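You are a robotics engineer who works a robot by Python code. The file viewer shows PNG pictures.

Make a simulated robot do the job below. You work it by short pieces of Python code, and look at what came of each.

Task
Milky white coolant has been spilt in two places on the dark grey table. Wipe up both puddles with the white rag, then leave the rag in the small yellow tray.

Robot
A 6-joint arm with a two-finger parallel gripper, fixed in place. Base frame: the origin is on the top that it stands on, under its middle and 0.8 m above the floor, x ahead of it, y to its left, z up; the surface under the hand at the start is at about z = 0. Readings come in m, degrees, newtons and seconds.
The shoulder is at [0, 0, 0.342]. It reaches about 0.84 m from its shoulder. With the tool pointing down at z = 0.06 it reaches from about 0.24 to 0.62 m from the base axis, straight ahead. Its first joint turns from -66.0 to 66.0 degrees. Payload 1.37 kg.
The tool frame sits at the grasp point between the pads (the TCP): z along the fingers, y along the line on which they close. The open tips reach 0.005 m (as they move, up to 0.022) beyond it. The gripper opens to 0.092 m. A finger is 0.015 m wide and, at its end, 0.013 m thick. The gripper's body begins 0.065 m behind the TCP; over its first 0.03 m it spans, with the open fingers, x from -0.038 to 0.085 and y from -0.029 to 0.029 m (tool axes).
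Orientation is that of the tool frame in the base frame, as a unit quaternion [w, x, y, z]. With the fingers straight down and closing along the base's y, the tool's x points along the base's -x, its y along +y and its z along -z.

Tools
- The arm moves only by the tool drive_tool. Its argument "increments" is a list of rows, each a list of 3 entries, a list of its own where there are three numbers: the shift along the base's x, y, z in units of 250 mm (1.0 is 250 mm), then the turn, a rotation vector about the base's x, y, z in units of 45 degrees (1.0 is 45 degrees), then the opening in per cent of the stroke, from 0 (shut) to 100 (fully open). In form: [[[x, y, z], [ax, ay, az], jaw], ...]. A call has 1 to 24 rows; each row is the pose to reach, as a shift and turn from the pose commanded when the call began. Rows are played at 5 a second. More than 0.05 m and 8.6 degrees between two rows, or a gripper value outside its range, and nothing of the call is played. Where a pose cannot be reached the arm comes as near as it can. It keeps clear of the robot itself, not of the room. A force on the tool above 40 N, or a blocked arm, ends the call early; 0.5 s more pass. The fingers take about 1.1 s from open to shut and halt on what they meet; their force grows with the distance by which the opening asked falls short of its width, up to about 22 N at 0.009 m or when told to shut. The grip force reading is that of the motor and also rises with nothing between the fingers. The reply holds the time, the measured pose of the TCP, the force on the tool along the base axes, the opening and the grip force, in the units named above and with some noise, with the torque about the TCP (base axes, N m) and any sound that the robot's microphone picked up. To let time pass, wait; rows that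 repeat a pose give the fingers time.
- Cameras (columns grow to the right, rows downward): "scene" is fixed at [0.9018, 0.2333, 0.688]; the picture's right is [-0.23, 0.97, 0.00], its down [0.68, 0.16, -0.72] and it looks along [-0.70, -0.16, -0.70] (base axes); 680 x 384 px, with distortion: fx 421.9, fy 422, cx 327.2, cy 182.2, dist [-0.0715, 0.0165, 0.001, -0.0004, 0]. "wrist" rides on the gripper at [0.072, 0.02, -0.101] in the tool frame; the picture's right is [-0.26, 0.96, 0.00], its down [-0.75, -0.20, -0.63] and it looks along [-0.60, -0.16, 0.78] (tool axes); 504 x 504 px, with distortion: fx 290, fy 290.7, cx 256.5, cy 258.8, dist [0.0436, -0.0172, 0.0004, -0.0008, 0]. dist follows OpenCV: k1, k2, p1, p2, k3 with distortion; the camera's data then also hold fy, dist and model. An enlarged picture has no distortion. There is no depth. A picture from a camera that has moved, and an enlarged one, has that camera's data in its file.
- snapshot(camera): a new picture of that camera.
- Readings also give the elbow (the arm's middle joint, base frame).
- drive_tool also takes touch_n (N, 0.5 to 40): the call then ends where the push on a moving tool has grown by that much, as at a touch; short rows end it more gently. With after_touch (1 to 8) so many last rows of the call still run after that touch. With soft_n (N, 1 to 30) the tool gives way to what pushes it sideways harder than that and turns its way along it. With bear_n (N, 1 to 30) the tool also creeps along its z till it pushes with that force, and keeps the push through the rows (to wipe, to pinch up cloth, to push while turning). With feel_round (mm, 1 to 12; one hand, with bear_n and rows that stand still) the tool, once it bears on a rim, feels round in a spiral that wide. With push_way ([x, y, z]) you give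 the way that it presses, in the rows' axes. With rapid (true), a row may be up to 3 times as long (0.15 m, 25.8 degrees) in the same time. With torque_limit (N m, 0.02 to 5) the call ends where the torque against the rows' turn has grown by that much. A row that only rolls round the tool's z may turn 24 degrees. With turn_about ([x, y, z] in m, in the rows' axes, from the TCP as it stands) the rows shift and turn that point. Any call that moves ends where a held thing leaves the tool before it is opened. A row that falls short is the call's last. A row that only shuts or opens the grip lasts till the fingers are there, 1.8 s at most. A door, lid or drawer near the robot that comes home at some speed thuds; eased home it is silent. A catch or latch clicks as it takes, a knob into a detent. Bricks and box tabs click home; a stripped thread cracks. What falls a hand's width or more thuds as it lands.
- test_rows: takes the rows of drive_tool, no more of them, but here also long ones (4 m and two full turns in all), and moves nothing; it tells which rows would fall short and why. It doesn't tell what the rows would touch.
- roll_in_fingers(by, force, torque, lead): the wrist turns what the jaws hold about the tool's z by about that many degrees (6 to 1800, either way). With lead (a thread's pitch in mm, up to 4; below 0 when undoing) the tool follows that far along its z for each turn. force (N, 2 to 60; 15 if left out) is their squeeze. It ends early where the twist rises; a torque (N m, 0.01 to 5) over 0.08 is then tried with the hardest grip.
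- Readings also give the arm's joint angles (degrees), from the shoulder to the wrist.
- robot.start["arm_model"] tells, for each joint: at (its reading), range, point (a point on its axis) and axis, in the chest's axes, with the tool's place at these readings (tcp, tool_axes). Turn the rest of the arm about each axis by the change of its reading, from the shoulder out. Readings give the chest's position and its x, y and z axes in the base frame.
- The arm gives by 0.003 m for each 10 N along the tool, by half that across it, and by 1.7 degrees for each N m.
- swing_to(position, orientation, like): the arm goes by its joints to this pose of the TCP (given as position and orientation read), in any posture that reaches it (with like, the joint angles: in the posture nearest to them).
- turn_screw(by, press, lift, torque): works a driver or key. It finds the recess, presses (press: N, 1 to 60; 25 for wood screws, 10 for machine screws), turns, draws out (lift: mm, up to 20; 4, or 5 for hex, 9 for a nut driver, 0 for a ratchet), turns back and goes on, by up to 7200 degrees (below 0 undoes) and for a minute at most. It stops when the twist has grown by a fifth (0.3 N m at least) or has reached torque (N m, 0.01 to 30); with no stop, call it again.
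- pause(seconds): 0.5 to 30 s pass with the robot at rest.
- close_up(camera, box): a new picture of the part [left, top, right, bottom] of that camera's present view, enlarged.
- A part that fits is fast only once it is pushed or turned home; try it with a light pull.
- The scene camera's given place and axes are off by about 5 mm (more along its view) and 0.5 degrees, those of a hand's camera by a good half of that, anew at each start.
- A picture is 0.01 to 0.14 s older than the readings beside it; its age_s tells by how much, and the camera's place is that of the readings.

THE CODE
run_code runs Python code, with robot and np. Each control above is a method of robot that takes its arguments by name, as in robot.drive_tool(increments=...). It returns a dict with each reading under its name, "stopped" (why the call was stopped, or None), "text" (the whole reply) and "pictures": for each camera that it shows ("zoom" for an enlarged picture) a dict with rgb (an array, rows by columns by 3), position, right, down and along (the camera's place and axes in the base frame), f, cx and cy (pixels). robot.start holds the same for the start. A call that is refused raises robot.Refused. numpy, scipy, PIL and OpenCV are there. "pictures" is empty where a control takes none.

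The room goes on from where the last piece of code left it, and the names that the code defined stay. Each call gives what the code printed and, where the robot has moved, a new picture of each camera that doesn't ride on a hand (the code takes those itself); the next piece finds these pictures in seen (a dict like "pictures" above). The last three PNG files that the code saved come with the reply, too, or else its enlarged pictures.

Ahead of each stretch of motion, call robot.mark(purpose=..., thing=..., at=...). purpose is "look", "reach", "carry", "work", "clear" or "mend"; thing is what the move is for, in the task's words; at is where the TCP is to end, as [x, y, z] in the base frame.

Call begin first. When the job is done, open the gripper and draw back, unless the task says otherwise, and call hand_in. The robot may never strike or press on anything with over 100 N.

Request:
begin()

```text
The code runs in /workdir/runs/start0.
time_s: 0.0
position: [0.3532, -0.1004, 0.3018]
orientation: [-0.001, -0.001, 1.0, 0.0]
contact_force: [0.0, 0.5, 0.0]
torque: [0.04, -0.01, -0.01]
opening: 0.0921
grasp_force: 0.2
joint angles: [15.9, 18.9, 0.0, 115.7, 0.0, 45.5, -15.9]
elbow: [0.1358, -0.041, 0.6703]
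chest position: [0.0001, -0.0001, 0.3423]
chest axes: [[1.0, 0.0, 0.0], [0.0, 1.0, 0.0], [0.0, 0.0, 1.0]]
at 0 s; pictures: scene
```

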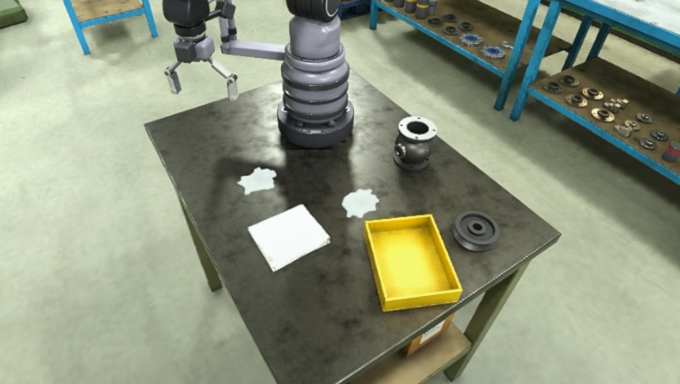

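```python
import numpy as np, cv2
from PIL import Image
print(robot.start.keys())
for k,v in robot.start.items():
    if k!='pictures': print(k, v)
for k,v in robot.start['pictures'].items():
    print(k, {a:b for a,b in v.items() if a!='rgb'})
w=robot.snapshot(camera='wrist')
print(w['text'])
print({a:b for a,b in w['pictures']['wrist'].items() if a!='rgb'})
Image.fromarray(w['pictures']['wrist']['rgb']).resize((1008,1008),Image.LANCZOS).save('w0.png')
z=robot.close_up(camera='scene',box=[220,150,400,290])
print({a:b for a,b in z['pictures']['zoom'].items() if a!='rgb'}, z['pictures']['zoom']['rgb'].shape)
Image.fromarray(z['pictures']['zoom']['rgb']).save('z0.png')
z2=robot.close_up(camera='scene',box=[330,170,520,330])
Image.fromarray(z2['pictures']['zoom']['rgb']).save('z1.png')
```

```text
dict_keys(['stopped', 'text', 'time_s', 'position', 'orientation', 'contact_force', 'torque', 'opening', 'grasp_force', 'joint angles', 'elbow', 'chest position', 'chest axes', 'pictures', 'arm_model'])
stopped None
text time_s: 0.0
position: [0.3532, -0.1004, 0.3018]
orientation: [-0.001, -0.001, 1.0, 0.0]
contact_force: [0.0, 0.5, 0.0]
torque: [0.04, -0.01, -0.01]
opening: 0.0921
grasp_force: 0.2
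joint angles: [15.9, 18.9, 0.0, 115.7, 0.0, 45.5, -15.9]
elbow: [0.1358, -0.041, 0.6703]
chest position: [0.0001, -0.0001, 0.3423]
chest axes: [[1.0, 0.0, 0.0], [0.0, 1.0, 0.0], [0.0, 0.0, 1.0]]
time_s 0.0
position [0.3532, -0.1004, 0.3018]
orientation [-0.001, -0.001, 1.0, 0.0]
contact_force [0.0, 0.5, 0.0]
torque [0.04, -0.01, -0.01]
opening 0.0921
grasp_force 0.2
joint angles [15.9, 18.9, 0.0, 115.7, 0.0, 45.5, -15.9]
elbow [0.1358, -0.041, 0.6703]
chest position [0.0001, -0.0001, 0.3423]
chest axes [[1.0, 0.0, 0.0], [0.0, 1.0, 0.0], [0.0, 0.0, 1.0]]
arm_model {'at': [15.89, 18.86, 0.0, 115.65, -0.01, 45.49, -15.87], 'range': [[-64.0, 64.0], [-84.0, 118.0], [0.0, 0.0], [2.0, 147.0], [-164.0, 164.0], [-115.0, 115.0], [-172.0, 172.0]], 'point': [[0.0, 0.0, -0.122], [0.0, 0.0, 0.0], [0.0334, -0.0095, 0.1018], [0.1392, -0.0396, 0.3293], [0.2215, -0.063, 0.2879], [0.3529, -0.1004, 0.1536], [0.3529, -0.1004, 0.0856]], 'axis': [[0.0, 0.0, -1.0], [0.2737, 0.9618, 0.0], [0.0, 0.0, 0.0], [0.2737, 0.9618, 0.0], [0.6859, -0.1952, -0.7011], [0.2735, 0.9619, -0.0002], [0.0, -0.0002, -1.0]], 'slides': [False, False, False, False, False, False, False], 'tcp': [0.3529, -0.1004, -0.0404], 'tool_axes': [[-1.0, 0.0002, 0.0], [0.0002, 1.0, -0.0002], [0.0, -0.0002, -1.0]]}
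scene {'position': array([0.9018, 0.2333, 0.688 ]), 'right': array([-0.2295,  0.9733,  0.    ]), 'down': array([ 0.6783,  0.16  , -0.7172]), 'along': array([-0.698 , -0.1646, -0.6969]), 'f': 421.9, 'cx': 327.2, 'cy': 182.2, 'fy': 422.0, 'dist': array([-0.0715,  0.0165,  0.001 , -0.0004,  0.    ]), 'model': 'radial', 'age_s': 0.085}
wrist {'position': array([ 0.2825, -0.0798,  0.402 ]), 'right': array([2.619e-01, 9.650e-01, 2.000e-04]), 'down': array([ 0.7537, -0.2047,  0.6245]), 'along': array([ 0.6027, -0.1635, -0.7811]), 'f': 290.0, 'cx': 256.5, 'cy': 258.8, 'fy': 290.7, 'dist': array([ 0.0436, -0.0172,  0.0004, -0.0008,  0.    ]), 'model': 'radial', 'age_s': 0.031}
taken
{'position': array([ 0.2825, -0.0798,  0.402 ]), 'right': array([2.619e-01, 9.650e-01, 2.000e-04]), 'down': array([ 0.7537, -0.2047,  0.6245]), 'along': array([ 0.6027, -0.1635, -0.7811]), 'f': 290.0, 'cx': 256.5, 'cy': 258.8, 'fy': 290.7, 'dist': array([ 0.0436, -0.0172,  0.0004, -0.0008,  0.    ]), 'model': 'radial', 'age_s': 0.031}
{'position': array([0.9018, 0.2333, 0.688 ]), 'right': array([-0.2295,  0.9733,  0.    ]), 'down': array([ 0.6783,  0.16  , -0.7172]), 'along': array([-0.698 , -0.1646, -0.6969]), 'f': 1151.6, 'cx': 387.4, 'cy': 88.2, 'age_s': 0.085} (385, 680, 3)
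at 0 s; pictures: w0.png, z0.png, z1.png
```

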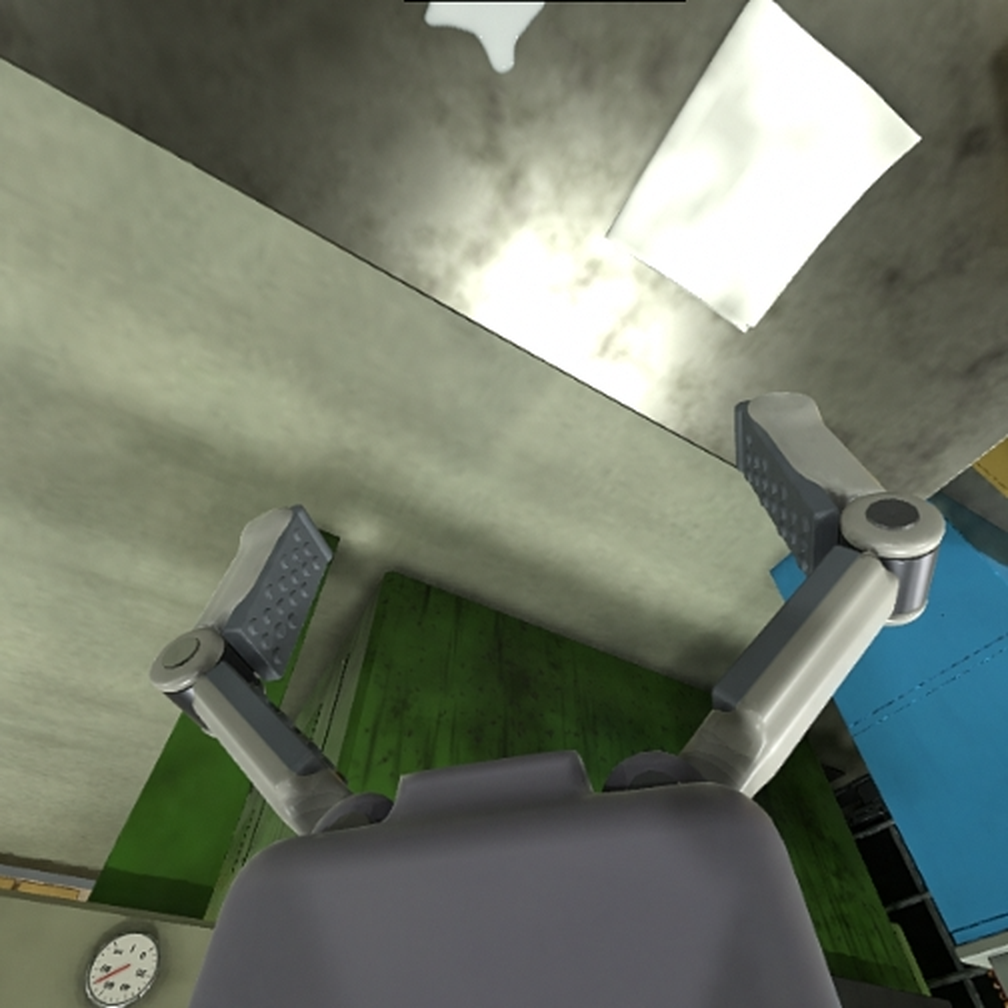

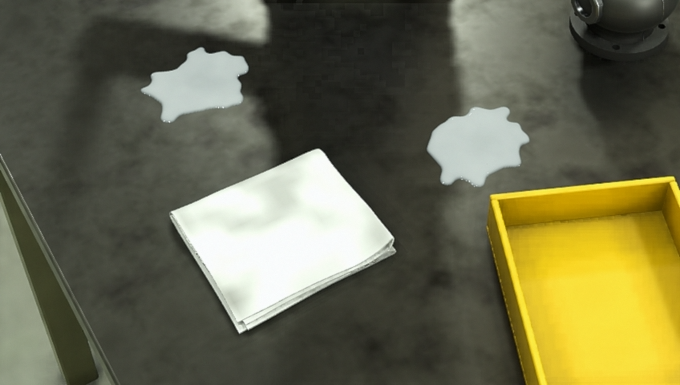

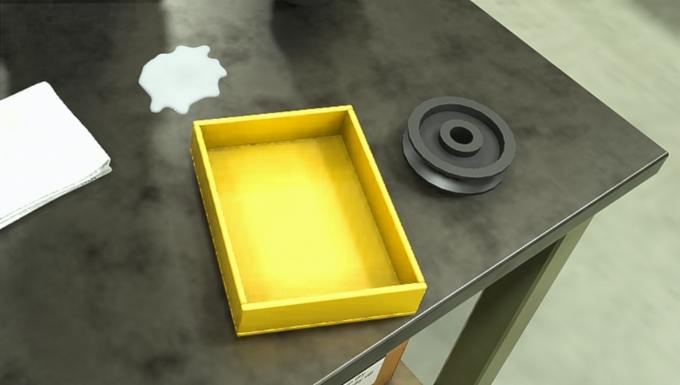

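```python
def proj(cam,P):
    P=np.asarray(P,float); d=P-cam['position']
    x=d@cam['right']; y=d@cam['down']; z=d@cam['along']
    x=x/z;y=y/z
    if 'dist' in cam:
        k1,k2,p1,p2,k3=cam['dist']; r2=x*x+y*y
        rad=1+k1*r2+k2*r2**2+k3*r2**3
        x,y=x*rad+2*p1*x*y+p2*(r2+2*x*x), y*rad+p1*(r2+2*y*y)+2*p2*x*y
    return np.stack([cam['f']*x+cam['cx'],cam.get('fy',cam['f'])*y+cam['cy']],-1)
def ray(cam,u,v):
    if 'dist' in cam:
        K=np.array([[cam['f'],0,cam['cx']],[0,cam.get('fy',cam['f']),cam['cy']],[0,0,1]])
        x,y=cv2.undistortPoints(np.array([[[u,v]]],float),K,np.array(cam['dist'],float))[0,0]
    else:
        x=(u-cam['cx'])/cam['f'];y=(v-cam['cy'])/cam['f']
    d=x*cam['right']+y*cam['down']+cam['along']
    return d/np.linalg.norm(d)
def hit(cam,u,v,z=0):
    d=ray(cam,u,v);t=(z-cam['position'][2])/d[2]
    return cam['position']+t*d
def topview(cam,x0,x1,y0,y1,z=0,s=1500,grid=0.05):
    # rows: x increasing downward ; columns: y increasing to the right
    xs=np.arange(x0,x1,1/s);ys=np.arange(y0,y1,1/s)
    X,Y=np.meshgrid(xs,ys,indexing='ij')
    P=np.stack([X,Y,np.full_like(X,z)],-1)
    uv=proj(cam,P).astype(np.float32)
    im=cv2.remap(cam['rgb'],uv[...,0],uv[...,1],cv2.INTER_CUBIC)
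    im=np.ascontiguousarray(im)
    if grid:
        for gx in np.arange(np.ceil(x0/grid)*grid,x1,grid):
            r=int(round((gx-x0)*s)); cv2.line(im,(0,r),(im.shape[1],r),(255,60,60),1); cv2.putText(im,'%.2f'%gx,(2,r-2),0,0.4,(0,255,255),1)
        for gy in np.arange(np.ceil(y0/grid)*grid,y1,grid):
            c=int(round((gy-y0)*s)); cv2.line(im,(c,0),(c,im.shape[0]),(255,60,60),1); cv2.putText(im,'%.2f'%gy,(c+2,12),0,0.4,(0,255,255),1)
    return im
sc=robot.start['pictures']['scene']
Image.fromarray(topview(sc,0.1,0.75,-0.3,0.5,s=1300)).save('top.png')
za=robot.close_up(camera='scene',box=[240,195,340,280])['pictures']['zoom']
Image.fromarray(za['rgb']).resize((1360,770),Image.LANCZOS).save('za.png')
zw=robot.close_up(camera='wrist',box=[290,0,470,180])['pictures']['zoom']
Image.fromarray(zw['rgb']).resize((1008,1008),Image.LANCZOS).save('zw.png')
print({a:b for a,b in za.items() if a!='rgb'},za['rgb'].shape)
print({a:b for a,b in zw.items() if a!='rgb'},zw['rgb'].shape)
```

```text
{'position': array([0.9018, 0.2333, 0.688 ]), 'right': array([-0.2295,  0.9733,  0.    ]), 'down': array([ 0.6783,  0.16  , -0.7172]), 'along': array([-0.698 , -0.1646, -0.6969]), 'f': 1898.1, 'cx': 508.4, 'cy': -57.8, 'age_s': 0.085} (385, 680, 3)
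{'position': array([ 0.2825, -0.0798,  0.402 ]), 'right': array([2.619e-01, 9.650e-01, 2.000e-04]), 'down': array([ 0.7537, -0.2047,  0.6245]), 'along': array([ 0.6027, -0.1635, -0.7811]), 'f': 826.7, 'cx': -93.9, 'cy': 719.2, 'age_s': 0.031} (504, 504, 3)
at 0 s; pictures: top.png, za.png, zw.png
```

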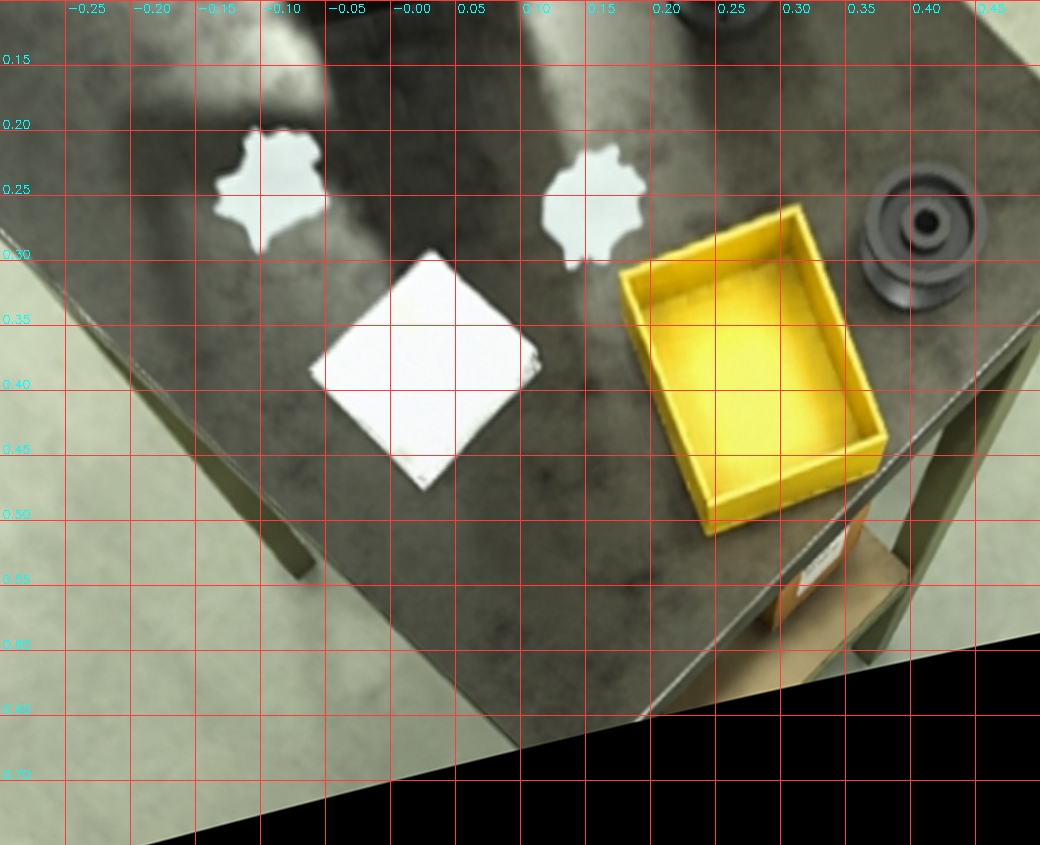

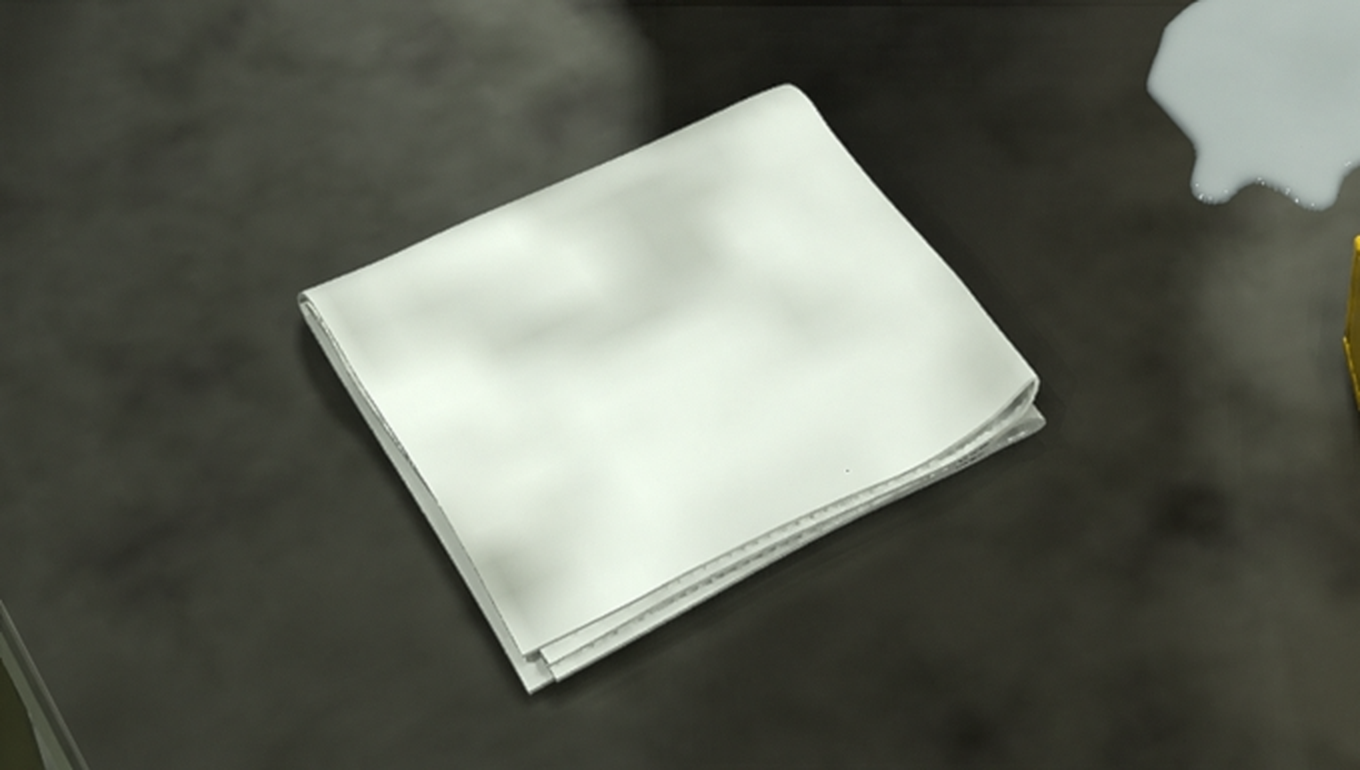

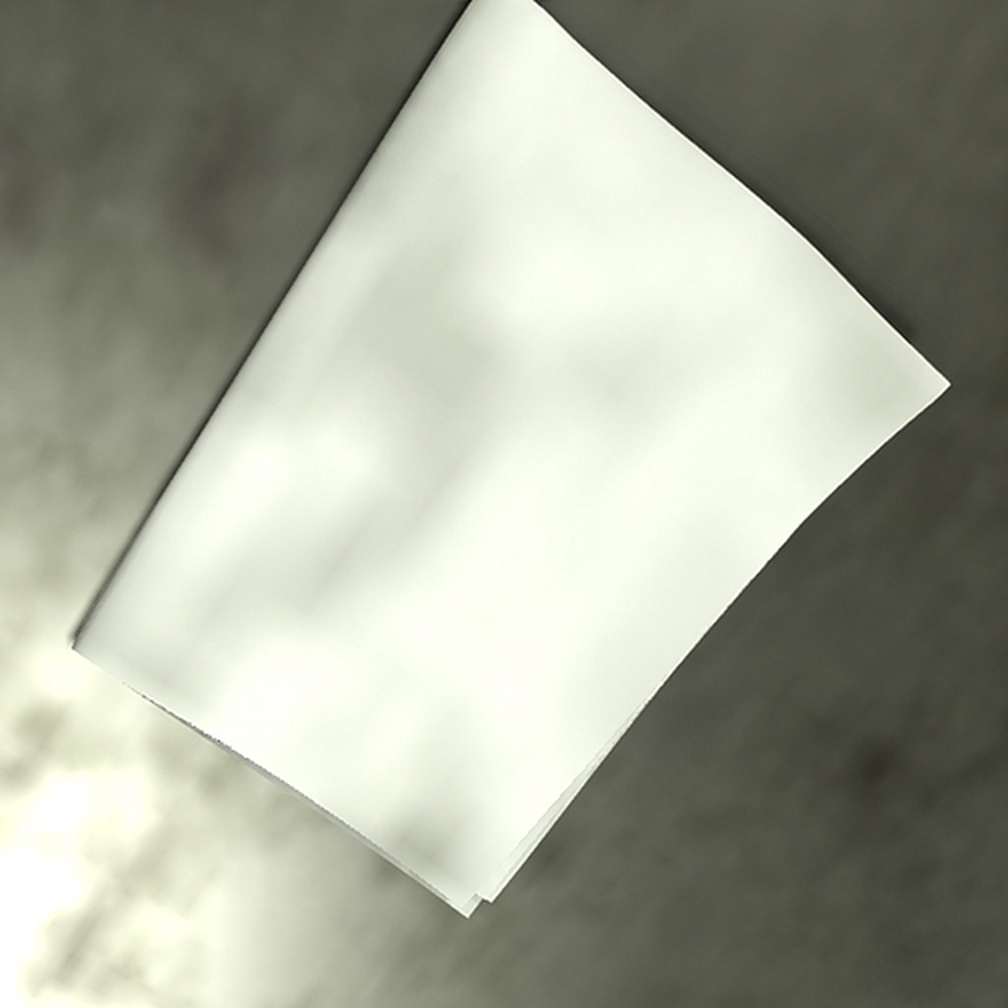

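```python
def tri(*obs):
    A=np.zeros((3,3));b=np.zeros(3)
    for cam,u,v in obs:
        d=ray(cam,u,v);M=np.eye(3)-np.outer(d,d);A+=M;b+=M@cam['position']
    P=np.linalg.solve(A,b)
    err=[np.linalg.norm(np.cross(P-c['position'],ray(c,u,v))) for c,u,v in obs]
    return P.round(4),np.round(err,4)
h=lambda u,v:((u+.5)/2-.5,(v+.5)/2-.5)
print('left',tri((za,*h(300,297)),(zw,*h(73,648))))
print('right top',tri((za,*h(1037,378)),(zw,*h(950,384))))
print('bottom',tri((za,*h(528,692)),(zw,*h(468,917))))
print('top',hit(za,*h(793,85),0.01), 'right bottom',hit(za,*h(1045,422),0.001),'bottom',hit(za,*h(528,692),0.001))
w0=w['pictures']['wrist']
zp1=robot.close_up(camera='scene',box=[225,155,290,205])['pictures']['zoom']
zp2=robot.close_up(camera='scene',box=[330,178,395,228])['pictures']['zoom']
def outline(cam,seed,thr=150):
    g=cam['rgb'][...,2]
    m=(cv2.GaussianBlur(g,(3,3),0)>thr).astype(np.uint8)
    n,lab=cv2.connectedComponents(m)
    u,v=proj(cam,seed).round().astype(int)
    mm=(lab==lab[v,u]).astype(np.uint8)
    c=max(cv2.findContours(mm,cv2.RETR_EXTERNAL,cv2.CHAIN_APPROX_NONE)[0],key=len)[:,0]
    return np.array([hit(cam,a,b,0.0) for a,b in c])
o1=outline(zp1,[0.243,-0.09,0]);o2=outline(zp2,[0.258,0.157,0])
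for o in (o1,o2):
    (cx,cy),r=cv2.minEnclosingCircle((o[:,:2]*1000).astype(np.float32))
    print(o.min(0),o.max(0),'circle',cx,cy,r,'area',cv2.contourArea((o[:,:2]*100).astype(np.float32)))
print('puddle1 tip via wrist',hit(w0,*h(503,72)), 'scene',o1[o1[:,0].argmax()])
zt=z2['pictures']['zoom']
# tray: near corners top & bottom
B1=hit(zt,237,335);B2=hit(zt,415,314)
for hh in (0.035,0.04,0.045,0.05):
    print(hh,[hit(zt,*p,hh).round(3)[:2] for p in [(241,308),(427,285),(351,106),(192,122)]])
print(B1,B2)
Image.fromarray(np.vstack([zp1['rgb'],zp2['rgb']])).save('pud.png')
from scipy.spatial.transform import Rotation as R
p0=np.array(robot.start['position'])
for tgt in ([0.383,0.028,0.02],[0.243,-0.09,0.025],[0.21,-0.08,0.025],[0.2,-0.06,0.025],[0.19,-0.08,0.025],[0.243,-0.09,0.08],[0.22,0.14,0.025],[0.405,0.275,0.05]):
    r=robot.test_rows(increments=[[list((np.array(tgt)-p0)/0.25),[0,0,1.0],60]])
    print(tgt,r['text'])
```

```text
left (array([ 0.3887, -0.053 ,  0.0068]), array([0.0054, 0.0054]))
right top (array([0.3823, 0.1196, 0.021 ]), array([0.0047, 0.0047]))
bottom (array([0.4762, 0.0313, 0.0027]), array([0.0053, 0.0053]))
top [0.30317895 0.03611712 0.01      ] right bottom [0.38231008 0.11725224 0.001     ] bottom [0.47780855 0.02621416 0.001     ]
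[ 2.00046009e-01 -1.34190779e-01 -1.11022302e-16] [ 2.94155844e-01 -4.52577855e-02  1.11022302e-16] circle 246.52362060546875 -87.24199676513672 49.59720230102539 area 50.273056527575136
[0.21178757 0.11826236 0.        ] [0.30815081 0.19769016 0.        ] circle 259.8565673828125 155.96315002441406 51.08021545410156 area 49.495886669846186
puddle1 tip via wrist [ 0.29222323 -0.08814574  0.        ] scene [ 0.29415584 -0.09963888  0.        ]
0.035 [array([0.51 , 0.244]), array([0.459, 0.376]), array([0.292, 0.311]), array([0.342, 0.179])]
0.04 [array([0.513, 0.244]), array([0.462, 0.375]), array([0.297, 0.31 ]), array([0.346, 0.179])]
0.045 [array([0.516, 0.243]), array([0.466, 0.374]), array([0.301, 0.31 ]), array([0.35, 0.18])]
0.05 [array([0.519, 0.243]), array([0.469, 0.373]), array([0.306, 0.309]), array([0.355, 0.18 ])]
[0.51203613 0.24423879 0.        ] [0.46319809 0.37482121 0.        ]
[0.383, 0.028, 0.02] every row is in reach
[0.243, -0.09, 0.025] every row is in reach
[0.21, -0.08, 0.025] every row is in reach
[0.2, -0.06, 0.025] would fall short: row 1 (row 1: joint 3 at its end (1 is at the shoulder); short by 0.064 m and 9.0 degrees; no clear posture reaches the last pose from here; it does with the tool turned by [-11.0, 11.0, 0.0] degrees about the base axes)
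[0.19, -0.08, 0.025] would fall short: row 1 (row 1: joint 3 at its end (1 is at the shoulder); short by 0.07 m and 9.0 degrees; no clear posture reaches the last pose from here; it does with the tool turned by [-11.0, 11.0, 0.0] degrees about the base axes)
[0.243, -0.09, 0.08] every row is in reach
[0.22, 0.14, 0.025] every row is in reach
[0.405, 0.275, 0.05] every row is in reach
at 0 s; pictures: scene, pud.png
```

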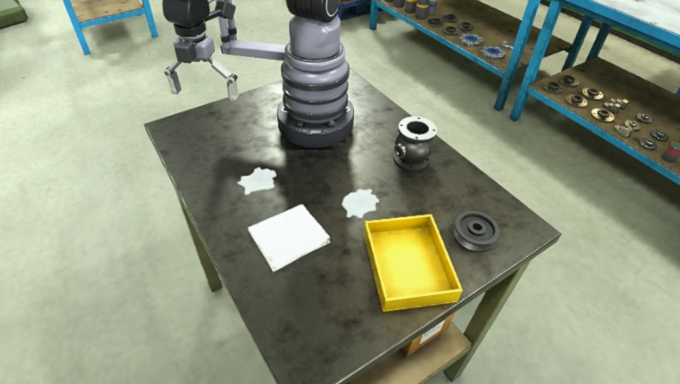

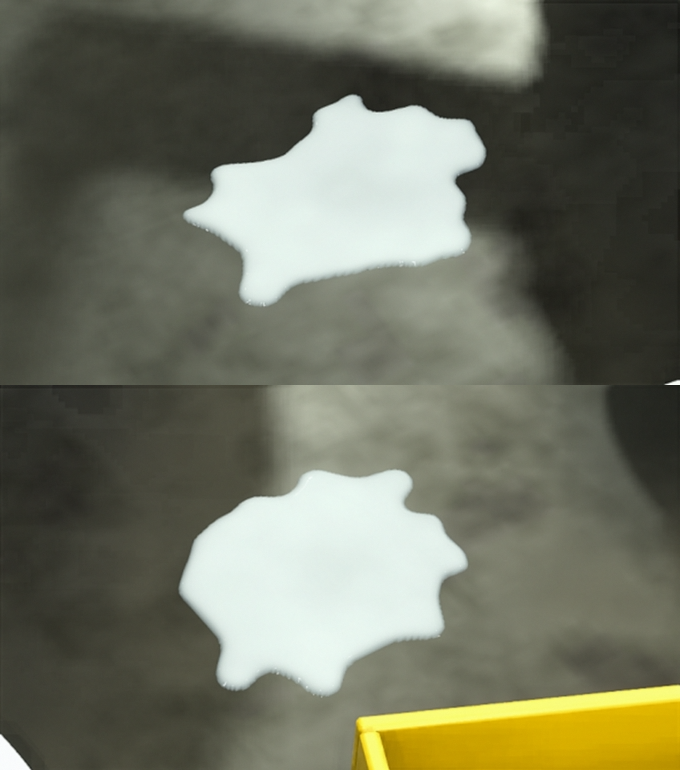

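```python
zf=robot.close_up(camera='scene',box=[150,30,260,110])['pictures']['zoom']
im=cv2.resize(zf['rgb'],None,fx=2,fy=2,interpolation=cv2.INTER_CUBIC)
def mark(im,cam,P,s=2,c=(255,0,0)):
    u,v=(proj(cam,P)+.5)*s-.5
    cv2.drawMarker(im,(int(round(u)),int(round(v))),c,cv2.MARKER_CROSS,10,1)
for sy in (-1,1):
    for dx in (-0.0075,0.0075):
        for dy in (0.046,0.059):
            mark(im,zf,p0+[dx,sy*dy,-0.005])
Image.fromarray(im).save('zf.png')
im=cv2.resize(w0['rgb'],None,fx=2,fy=2,interpolation=cv2.INTER_CUBIC)
for sy in (-1,1):
    for dx in (-0.0075,0.0075):
        for dy in (0.046,0.059):
            mark(im,w0,p0+[dx,sy*dy,-0.005])
Image.fromarray(im).save('wf.png')
zb=robot.close_up(camera='scene',box=[260,70,380,160])['pictures']['zoom']
im=cv2.resize(zb['rgb'],None,fx=2,fy=2,interpolation=cv2.INTER_CUBIC)
for a in np.arange(0,360,10):
    for rr in (0.09,0.1):
        mark(im,zb,np.array([rr*np.cos(np.radians(a)),rr*np.sin(np.radians(a)),0]))
Image.fromarray(im).save('zb.png')
```

```text
at 0 s; pictures: zf.png, wf.png, zb.png
```

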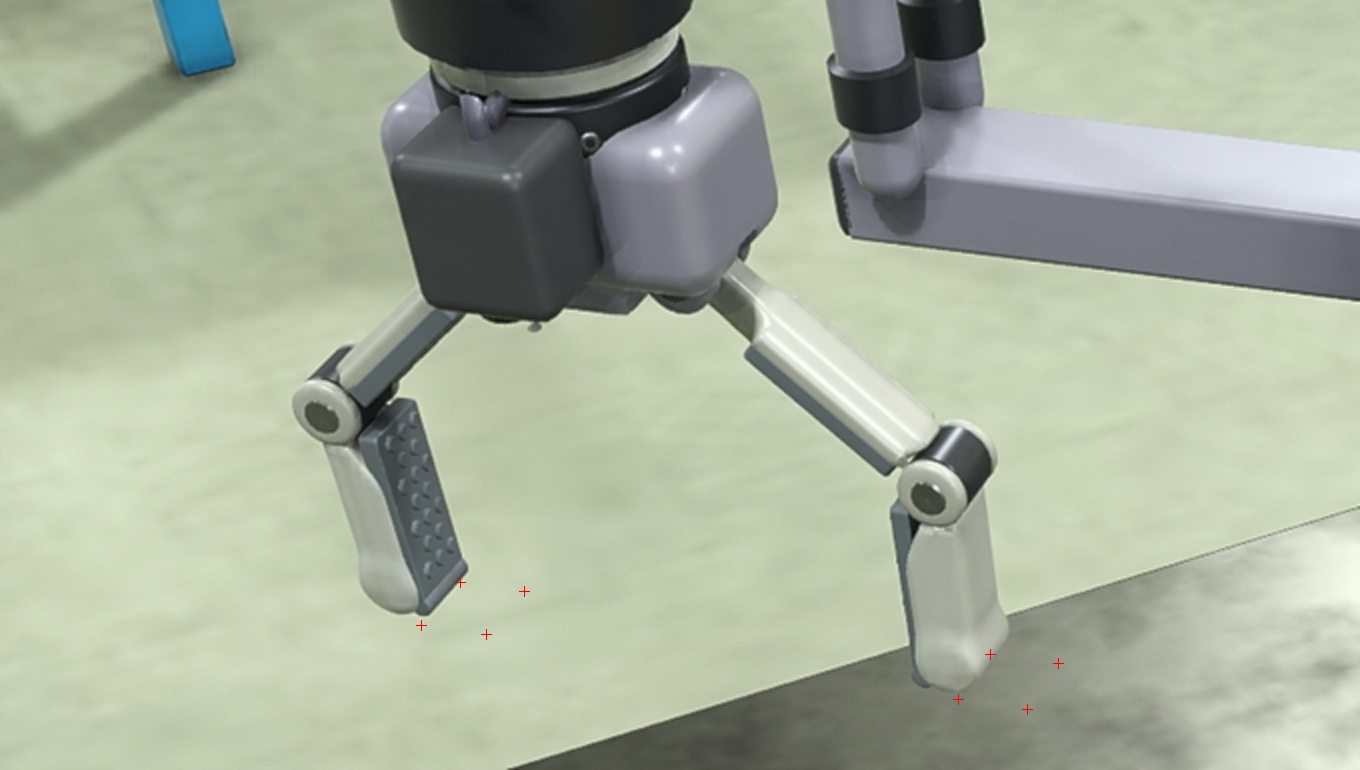

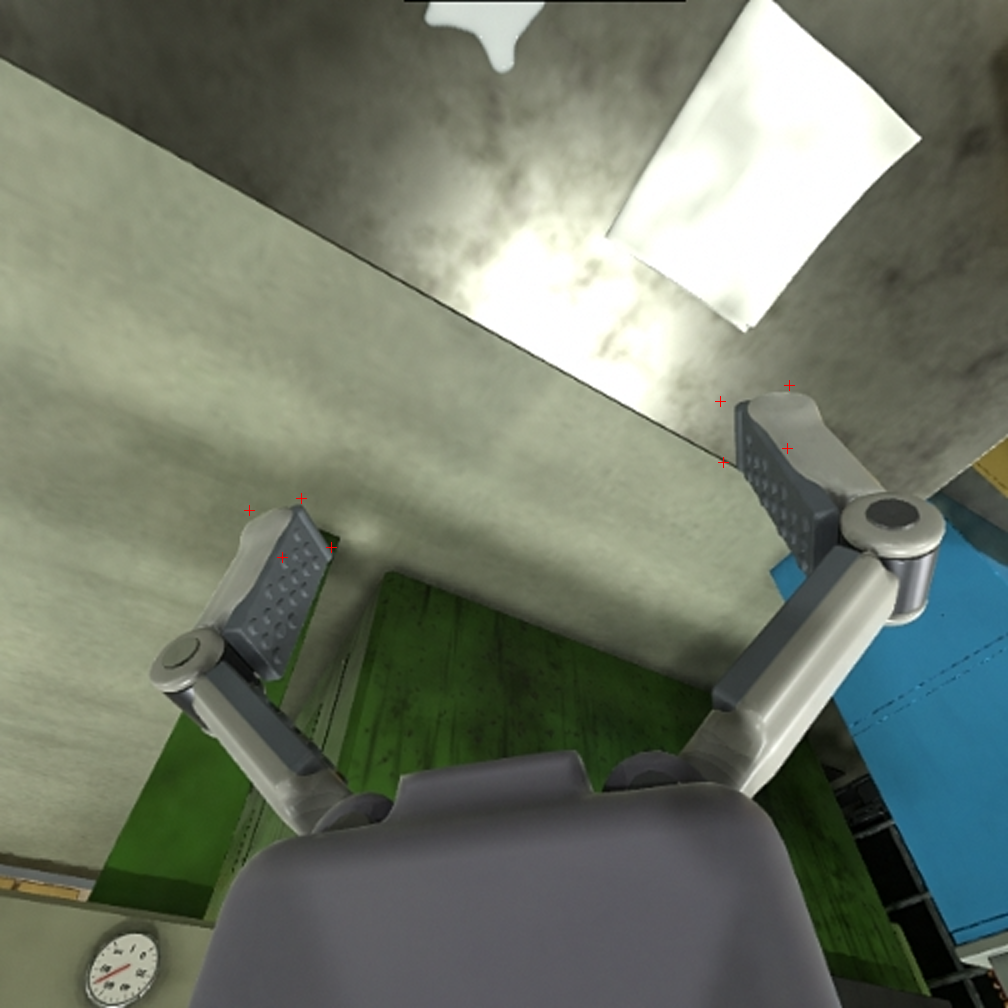

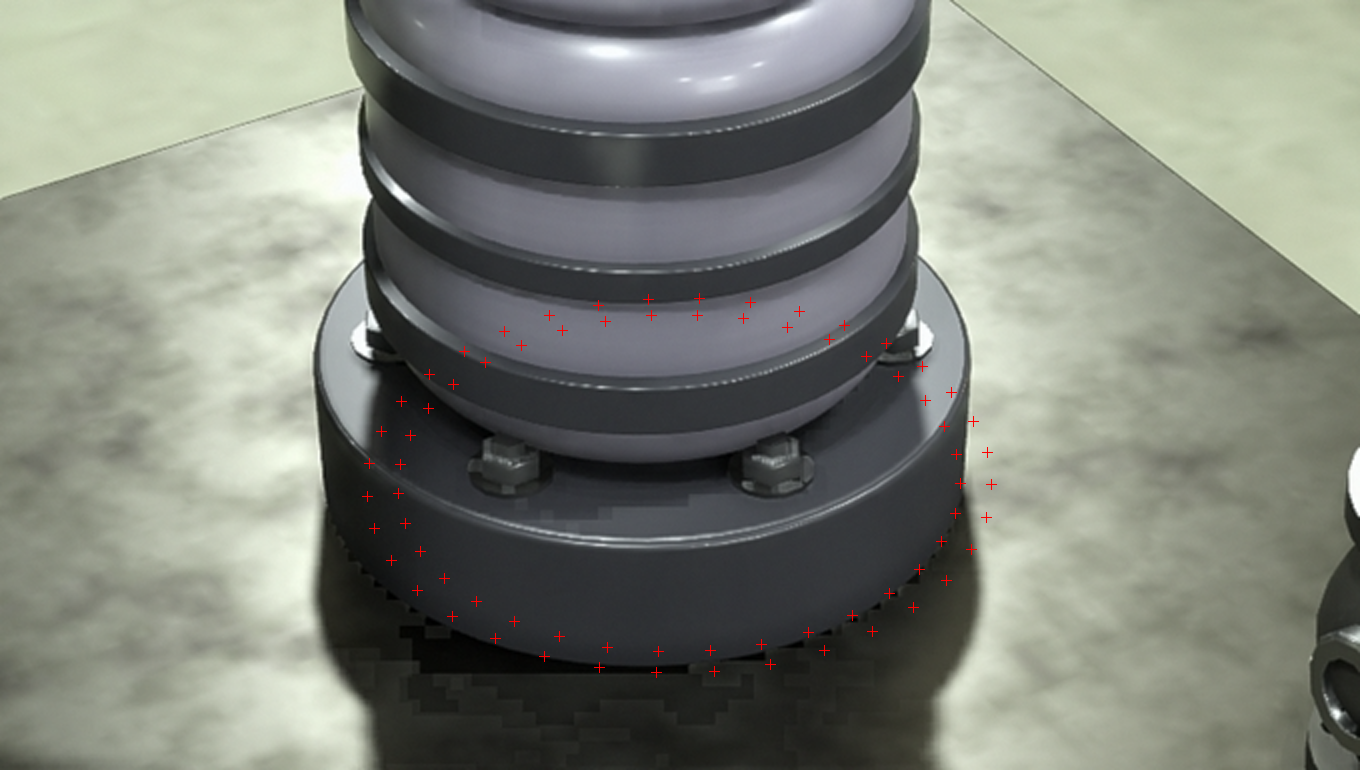

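```python
from scipy.optimize import least_squares
def adj(cam,x):
    c=dict(cam); Rr=R.from_rotvec(x[3:6])
    c['position']=cam['position']+x[:3]
    for k in ('right','down','along'): c[k]=Rr.apply(cam[k])
    return c
fing=[(p0+[-0.0075,-0.046,-0.004],h(467,572),h(301,505)),(p0+[0.0075,-0.046,-0.004],h(425,615),h(333,556)),(p0+[0.0075,0.046,-0.004],h(918,686),h(737,465))]
basepts=[h(325,490),h(964,478),h(645,666),h(450,629),h(850,624)]
tipS=h(2*263,2*305)
def res(x):
    xs,xw,rb=x[:6],x[6:12],x[12]
    r=list(xs[:3]/0.005)+list(xs[3:]/np.radians(.5))+list(xw[:3]/0.003)+list(xw[3:]/np.radians(.3))
    for P,us,uw in fing:
        r+=list((proj(adj(zf,xs),P)-us)/3); r+=list((proj(adj(w0,xw),P)-uw)/3)
    for u in basepts:
        r.append((np.linalg.norm(hit(adj(zb,xs),*u)[:2])-rb)/0.001)
    for a,b in [((za,*h(300,297)),(zw,*h(73,648))),((za,*h(1037,378)),(zw,*h(950,384))),((za,*h(528,692)),(zw,*h(468,917)))]:
        ca,cb=adj(a[0],xs),adj(b[0],xw)
        n=np.cross(ray(ca,*a[1:]),ray(cb,*b[1:]));n/=np.linalg.norm(n)
        r.append(n@(ca['position']-cb['position'])/0.0007)
    r+=list((hit(adj(zp1,xs),262,305)-hit(adj(w0,xw),*h(503,72)))[:2]/0.0015)
    return np.array(r)
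s=least_squares(res,np.r_[np.zeros(12),0.1]);XS=s.x[:6];XW=s.x[6:12]
print(s.x.round(4),s.fun.round(1))
A=lambda c:adj(c,XS)
print('left',tri((A(za),*h(300,297)),(adj(zw,XW),*h(73,648))))
print('right top',tri((A(za),*h(1037,378)),(adj(zw,XW),*h(950,384))))
print('bottom',tri((A(za),*h(528,692)),(adj(zw,XW),*h(468,917))))
print('top',hit(A(za),*h(793,85),0.012), 'right bottom',hit(A(za),*h(1045,422),0.002),'bottom',hit(A(za),*h(528,692),0.001))
o1=outline(A(zp1),[0.243,-0.08,0]);o2=outline(A(zp2),[0.258,0.167,0])
for o in (o1,o2):
    (cx,cy),r=cv2.minEnclosingCircle((o[:,:2]*1000).astype(np.float32))
    print(o.min(0).round(3),o.max(0).round(3),'circle',cx,cy,r,'min r',np.linalg.norm(o[:,:2],axis=1).min())
tray=np.array([hit(A(zt),*p,0.04) for p in [(241,308),(427,285),(351,106),(192,122)]]);print(tray.round(3),tray.mean(0))
Image.fromarray(topview(A(sc),0.05,0.6,-0.25,0.5,s=1400)).save('top.png')
```

```text
[-0.0054 -0.     -0.0025  0.0062 -0.0023 -0.0059  0.0006 -0.0013 -0.0025
  0.0022 -0.002  -0.0049  0.1017] [-1.1 -0.  -0.5  0.7 -0.3 -0.7  0.2 -0.4 -0.8  0.4 -0.4 -0.9  0.5  0.1
 -0.  -0.1  1.   0.3 -0.1 -0.4 -1.4 -0.5 -0.5  0.1  0.5 -0.2 -0.9 -0.1
  0.8  0.3 -0.   0.3 -0.1  1.5]
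left (array([ 0.3879, -0.0492,  0.0046]), array([0.0001, 0.0001]))
right top (array([0.3827, 0.1236, 0.0183]), array([0., 0.]))
bottom (array([0.4757, 0.0345, 0.0011]), array([0.0001, 0.0001]))
top [0.30444663 0.04579309 0.012     ] right bottom [0.38191657 0.12539549 0.002     ] bottom [0.47572804 0.03431734 0.001     ]
[ 0.201 -0.123 -0.   ] [ 0.294 -0.035  0.   ] circle 246.52230834960938 -76.38565063476562 49.17369842529297 min r 0.21030473120816057
[0.212 0.127 0.   ] [0.308 0.206 0.   ] circle 259.7559814453125 164.43174743652344 50.75337219238281 min r 0.2677350054610094
[[0.511 0.25  0.04 ]
 [0.461 0.381 0.04 ]
 [0.296 0.317 0.04 ]
 [0.346 0.187 0.04 ]] [0.40345448 0.2837027  0.04      ]
at 0 s; pictures: top.png
```

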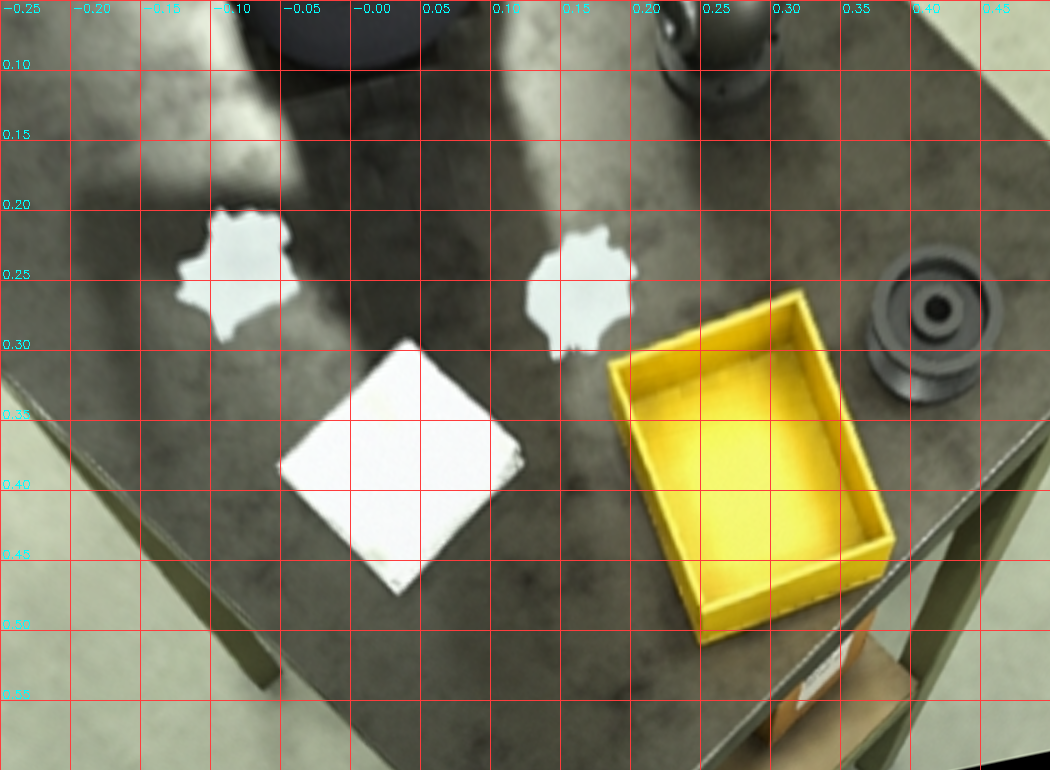

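```python
from scipy.interpolate import CubicSpline, PchipInterpolator
last=robot.start
def Rof(q): return R.from_quat([q[1],q[2],q[3],q[0]])
R0=R.from_quat([0,1,0,0])
def Ryaw(y): return R.from_euler('z',y,degrees=True)*R0
cmdR=Ryaw(0)
def show(r):
    print({k:r[k] for k in ('time_s','position','contact_force','torque','opening','grasp_force','stopped')}, 'rot',(Rof(r['orientation'])*R0.inv()).as_rotvec(degrees=True).round(1))
def path_rows(pts,Rend,j0,j1,n,p=None,Rs=None,turn_span=(0,1),jaw_span=(0,1)):
    p=np.array(last['position']) if p is None else np.array(p)
    Rs=cmdR if Rs is None else Rs
    P=np.vstack([p]+[np.array(a,float) for a in pts])
    d=np.r_[0,np.cumsum(np.linalg.norm(np.diff(P,axis=0),axis=1))]
    sp=PchipInterpolator(d/d[-1],P,axis=0) if len(P)>2 else (lambda u:P[0]+np.outer(u,P[1]-P[0]))
    uu=np.linspace(0,1,400);Q=sp(uu);L=np.r_[0,np.cumsum(np.linalg.norm(np.diff(Q,axis=0),axis=1))];L/=L[-1]
    t=np.arange(1,n+1)/n; s=0.5-0.5*np.cos(np.pi*t)
    Q=sp(np.interp(s,L,uu))
    rv=(Rend*Rs.inv()).as_rotvec(degrees=True)
    f=lambda t,sp_:(0.5-0.5*np.cos(np.pi*np.clip((t-sp_[0])/(sp_[1]-sp_[0]),0,1)))
    return [[[float(a) for a in (q-p)/0.25],[float(a) for a in rv*f(tt,turn_span)/45],float(j0+(j1-j0)*f(tt,jaw_span))] for q,tt in zip(Q,t)]
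def drive(rows,**k):
    global last
    last=robot.drive_tool(increments=rows,**k); show(last); return last
RC=np.array([0.3865,0.039])
rows=path_rows([[0.381,0.018,0.15],[RC[0],RC[1],0.045]],Ryaw(44),100,68,14,turn_span=(0,0.85),jaw_span=(0,0.8))
print(robot.test_rows(increments=rows)['text'])
robot.mark(purpose='reach',thing='white rag',at=[RC[0],RC[1],0.022])
r=drive(rows);cmdR=Ryaw(44)
print(r['text'])
w1=robot.snapshot(camera='wrist')['pictures']['wrist']
Image.fromarray(w1['rgb']).resize((1008,1008),Image.LANCZOS).save('w1.png')
def zoom(box,name,cam='scene'):
    z=robot.close_up(camera=cam,box=box)['pictures']['zoom']
    if name: Image.fromarray(z['rgb']).resize((z['rgb'].shape[1]*2,z['rgb'].shape[0]*2),Image.LANCZOS).save(name)
    return z
z1=zoom([230,170,350,280],'z1.png')
```

```text
every row is in reach
{'time_s': 3.2, 'position': [0.3867, 0.0381, 0.0442], 'contact_force': [0.0, 0.4, -0.7], 'torque': [-0.04, -0.01, 0.0], 'opening': 0.0628, 'grasp_force': 0.1, 'stopped': None} rot [-0.1  0.1 43.9]
time_s: 3.2
position: [0.3867, 0.0381, 0.0442]
orientation: [-0.001, -0.374, 0.927, -0.001]
contact_force: [0.0, 0.4, -0.7]
torque: [-0.04, -0.01, 0.0]
opening: 0.0628
grasp_force: 0.1
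joint angles: [-5.7, 56.9, 0.0, 114.7, -0.7, 8.4, -37.5]
elbow: [0.3123, 0.0343, 0.5148]
joints allow a turn about the tool's z of: [210.0, -130.0]
chest position: [0.0001, -0.0001, 0.3423]
chest axes: [[1.0, 0.0, 0.0], [0.0, 1.0, 0.0], [0.0, 0.0, 1.0]]
at 3 s; pictures: scene, w1.png, z1.png
```

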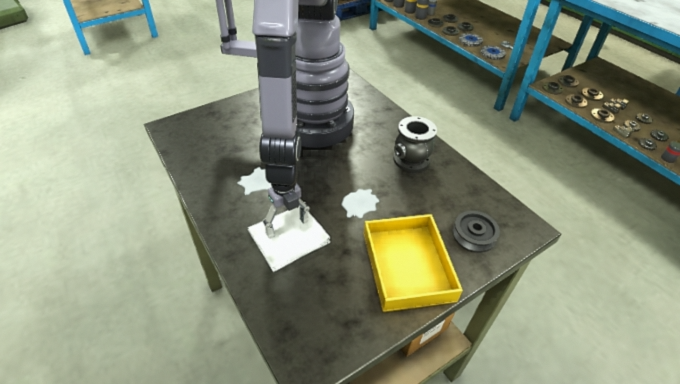

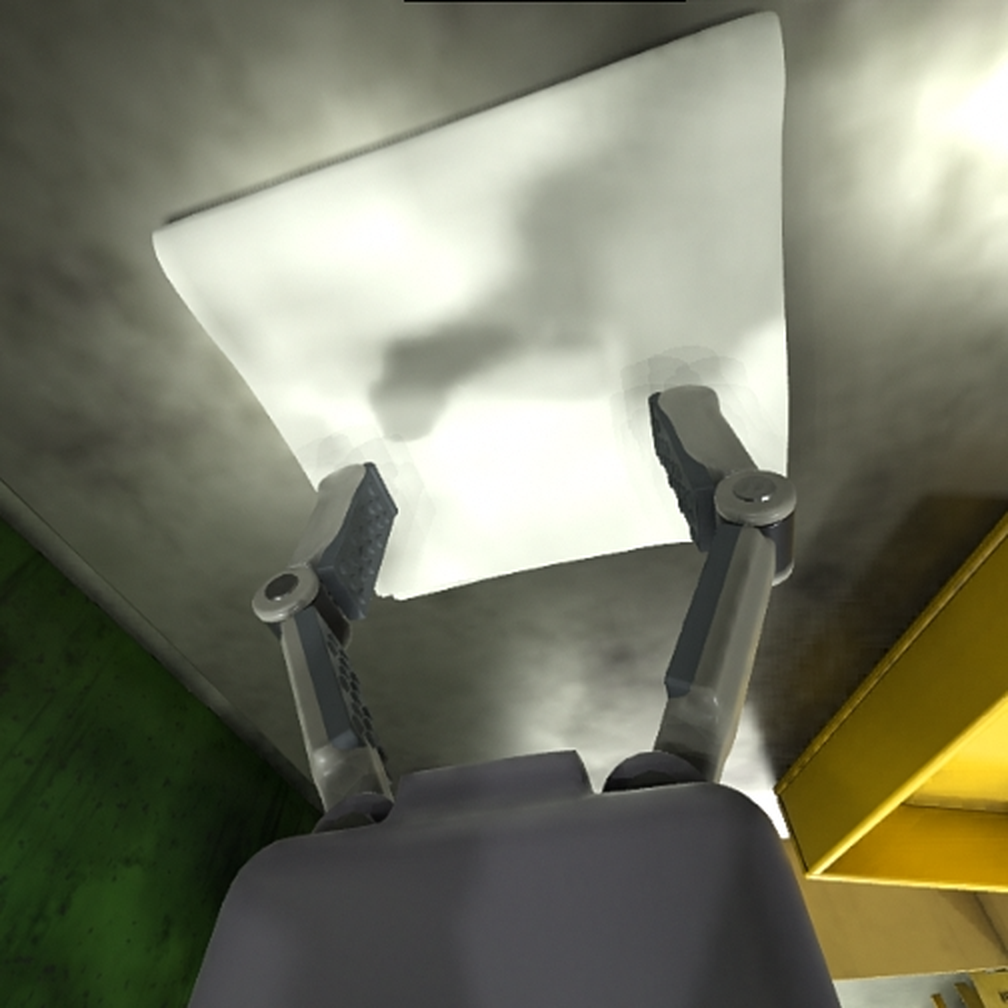

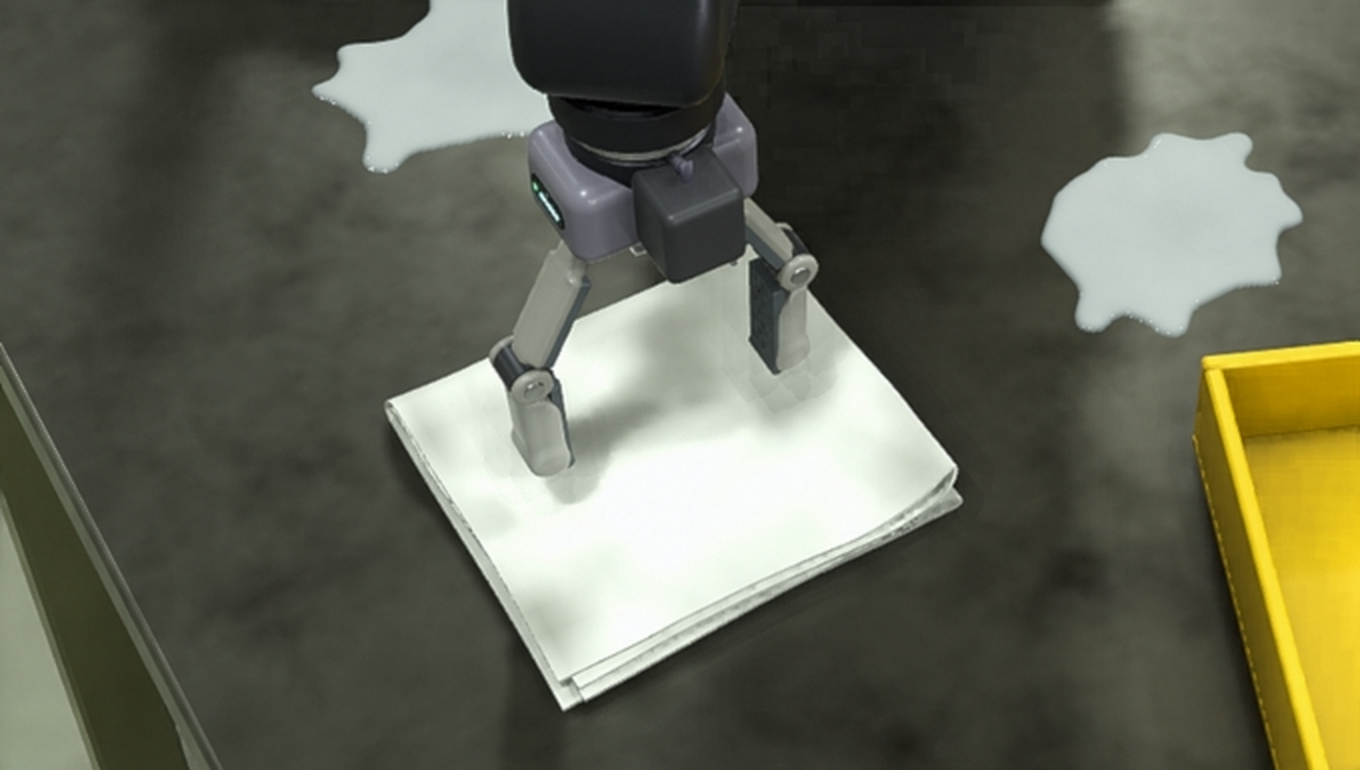

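```python
def toolpt(cam,pos,Rt,u,v,xt):
    d=Rt.inv().apply(ray(cam,u,v));o=Rt.inv().apply(cam['position']-np.array(pos))
    return (o+d*(xt-o[0])/d[0]).round(4)
Rs0=Rof(robot.start['orientation']);Rs1=Rof(last['orientation'])
for xt in (0.009,):
    print([toolpt(w0,p0,Rs0,*h(*u),xt) for u in [(181,651),(892,514)]])
    print([toolpt(w1,last['position'],Rs1,*h(*u),xt) for u in [(283,585),(757,488)]])
for u in [(155,238),(775,14)]: print(hit(w1,*h(*u),0.008))
print(hit(w1,*h(397,599),0.002))
robot.mark(purpose='reach',thing='white rag',at=[RC[0],RC[1],0.02])
rows=[[[0,0,-0.004*(i+1)/0.25],[0,0,0],68] for i in range(8)]
r=drive(rows,touch_n=4)
print(r['text'])
w2=robot.snapshot(camera='wrist')['pictures']['wrist']
Image.fromarray(w2['rgb']).resize((1008,1008),Image.LANCZOS).save('w1.png')
z1=zoom([230,170,350,280],'z1.png')
```

```text
[array([ 0.009 , -0.0541, -0.0367]), array([ 0.009 ,  0.0576, -0.037 ])]
[array([ 0.009 , -0.0415, -0.0248]), array([ 0.009 ,  0.042 , -0.0249])]
[ 0.38782436 -0.04960671  0.008     ]
[0.29684406 0.04050337 0.008     ]
[0.47406563 0.0386061  0.002     ]
{'time_s': 5.4, 'position': [0.3864, 0.0403, 0.0203], 'contact_force': [-0.6, 0.0, 4.9], 'torque': [0.04, -0.01, 0.01], 'opening': 0.0539, 'grasp_force': 1.9, 'stopped': "stopped in row 8: the force on the tool changed by as much as was asked; the commanded pose now lies on the row's line, as far along as the tool got"} rot [-0.1  0.  43.9]
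time_s: 5.4
position: [0.3864, 0.0403, 0.0203]
orientation: [0.0, -0.374, 0.927, -0.001]
contact_force: [-0.6, 0.0, 4.9]
torque: [0.04, -0.01, 0.01]
opening: 0.0539
grasp_force: 1.9
joint angles: [-5.9, 60.6, 0.0, 113.1, -1.0, 6.2, -37.1]
elbow: [0.3246, 0.0358, 0.4937]
joints allow a turn about the tool's z of: [210.0, -140.0]
chest position: [0.0001, -0.0001, 0.3423]
chest axes: [[1.0, 0.0, 0.0001], [0.0, 1.0, 0.0], [-0.0001, 0.0, 1.0]]
stopped in row 8: the force on the tool changed by as much as was asked; the commanded pose now lies on the row's line, as far along as the tool got
at 6 s; pictures: scene, w1.png, z1.png
```

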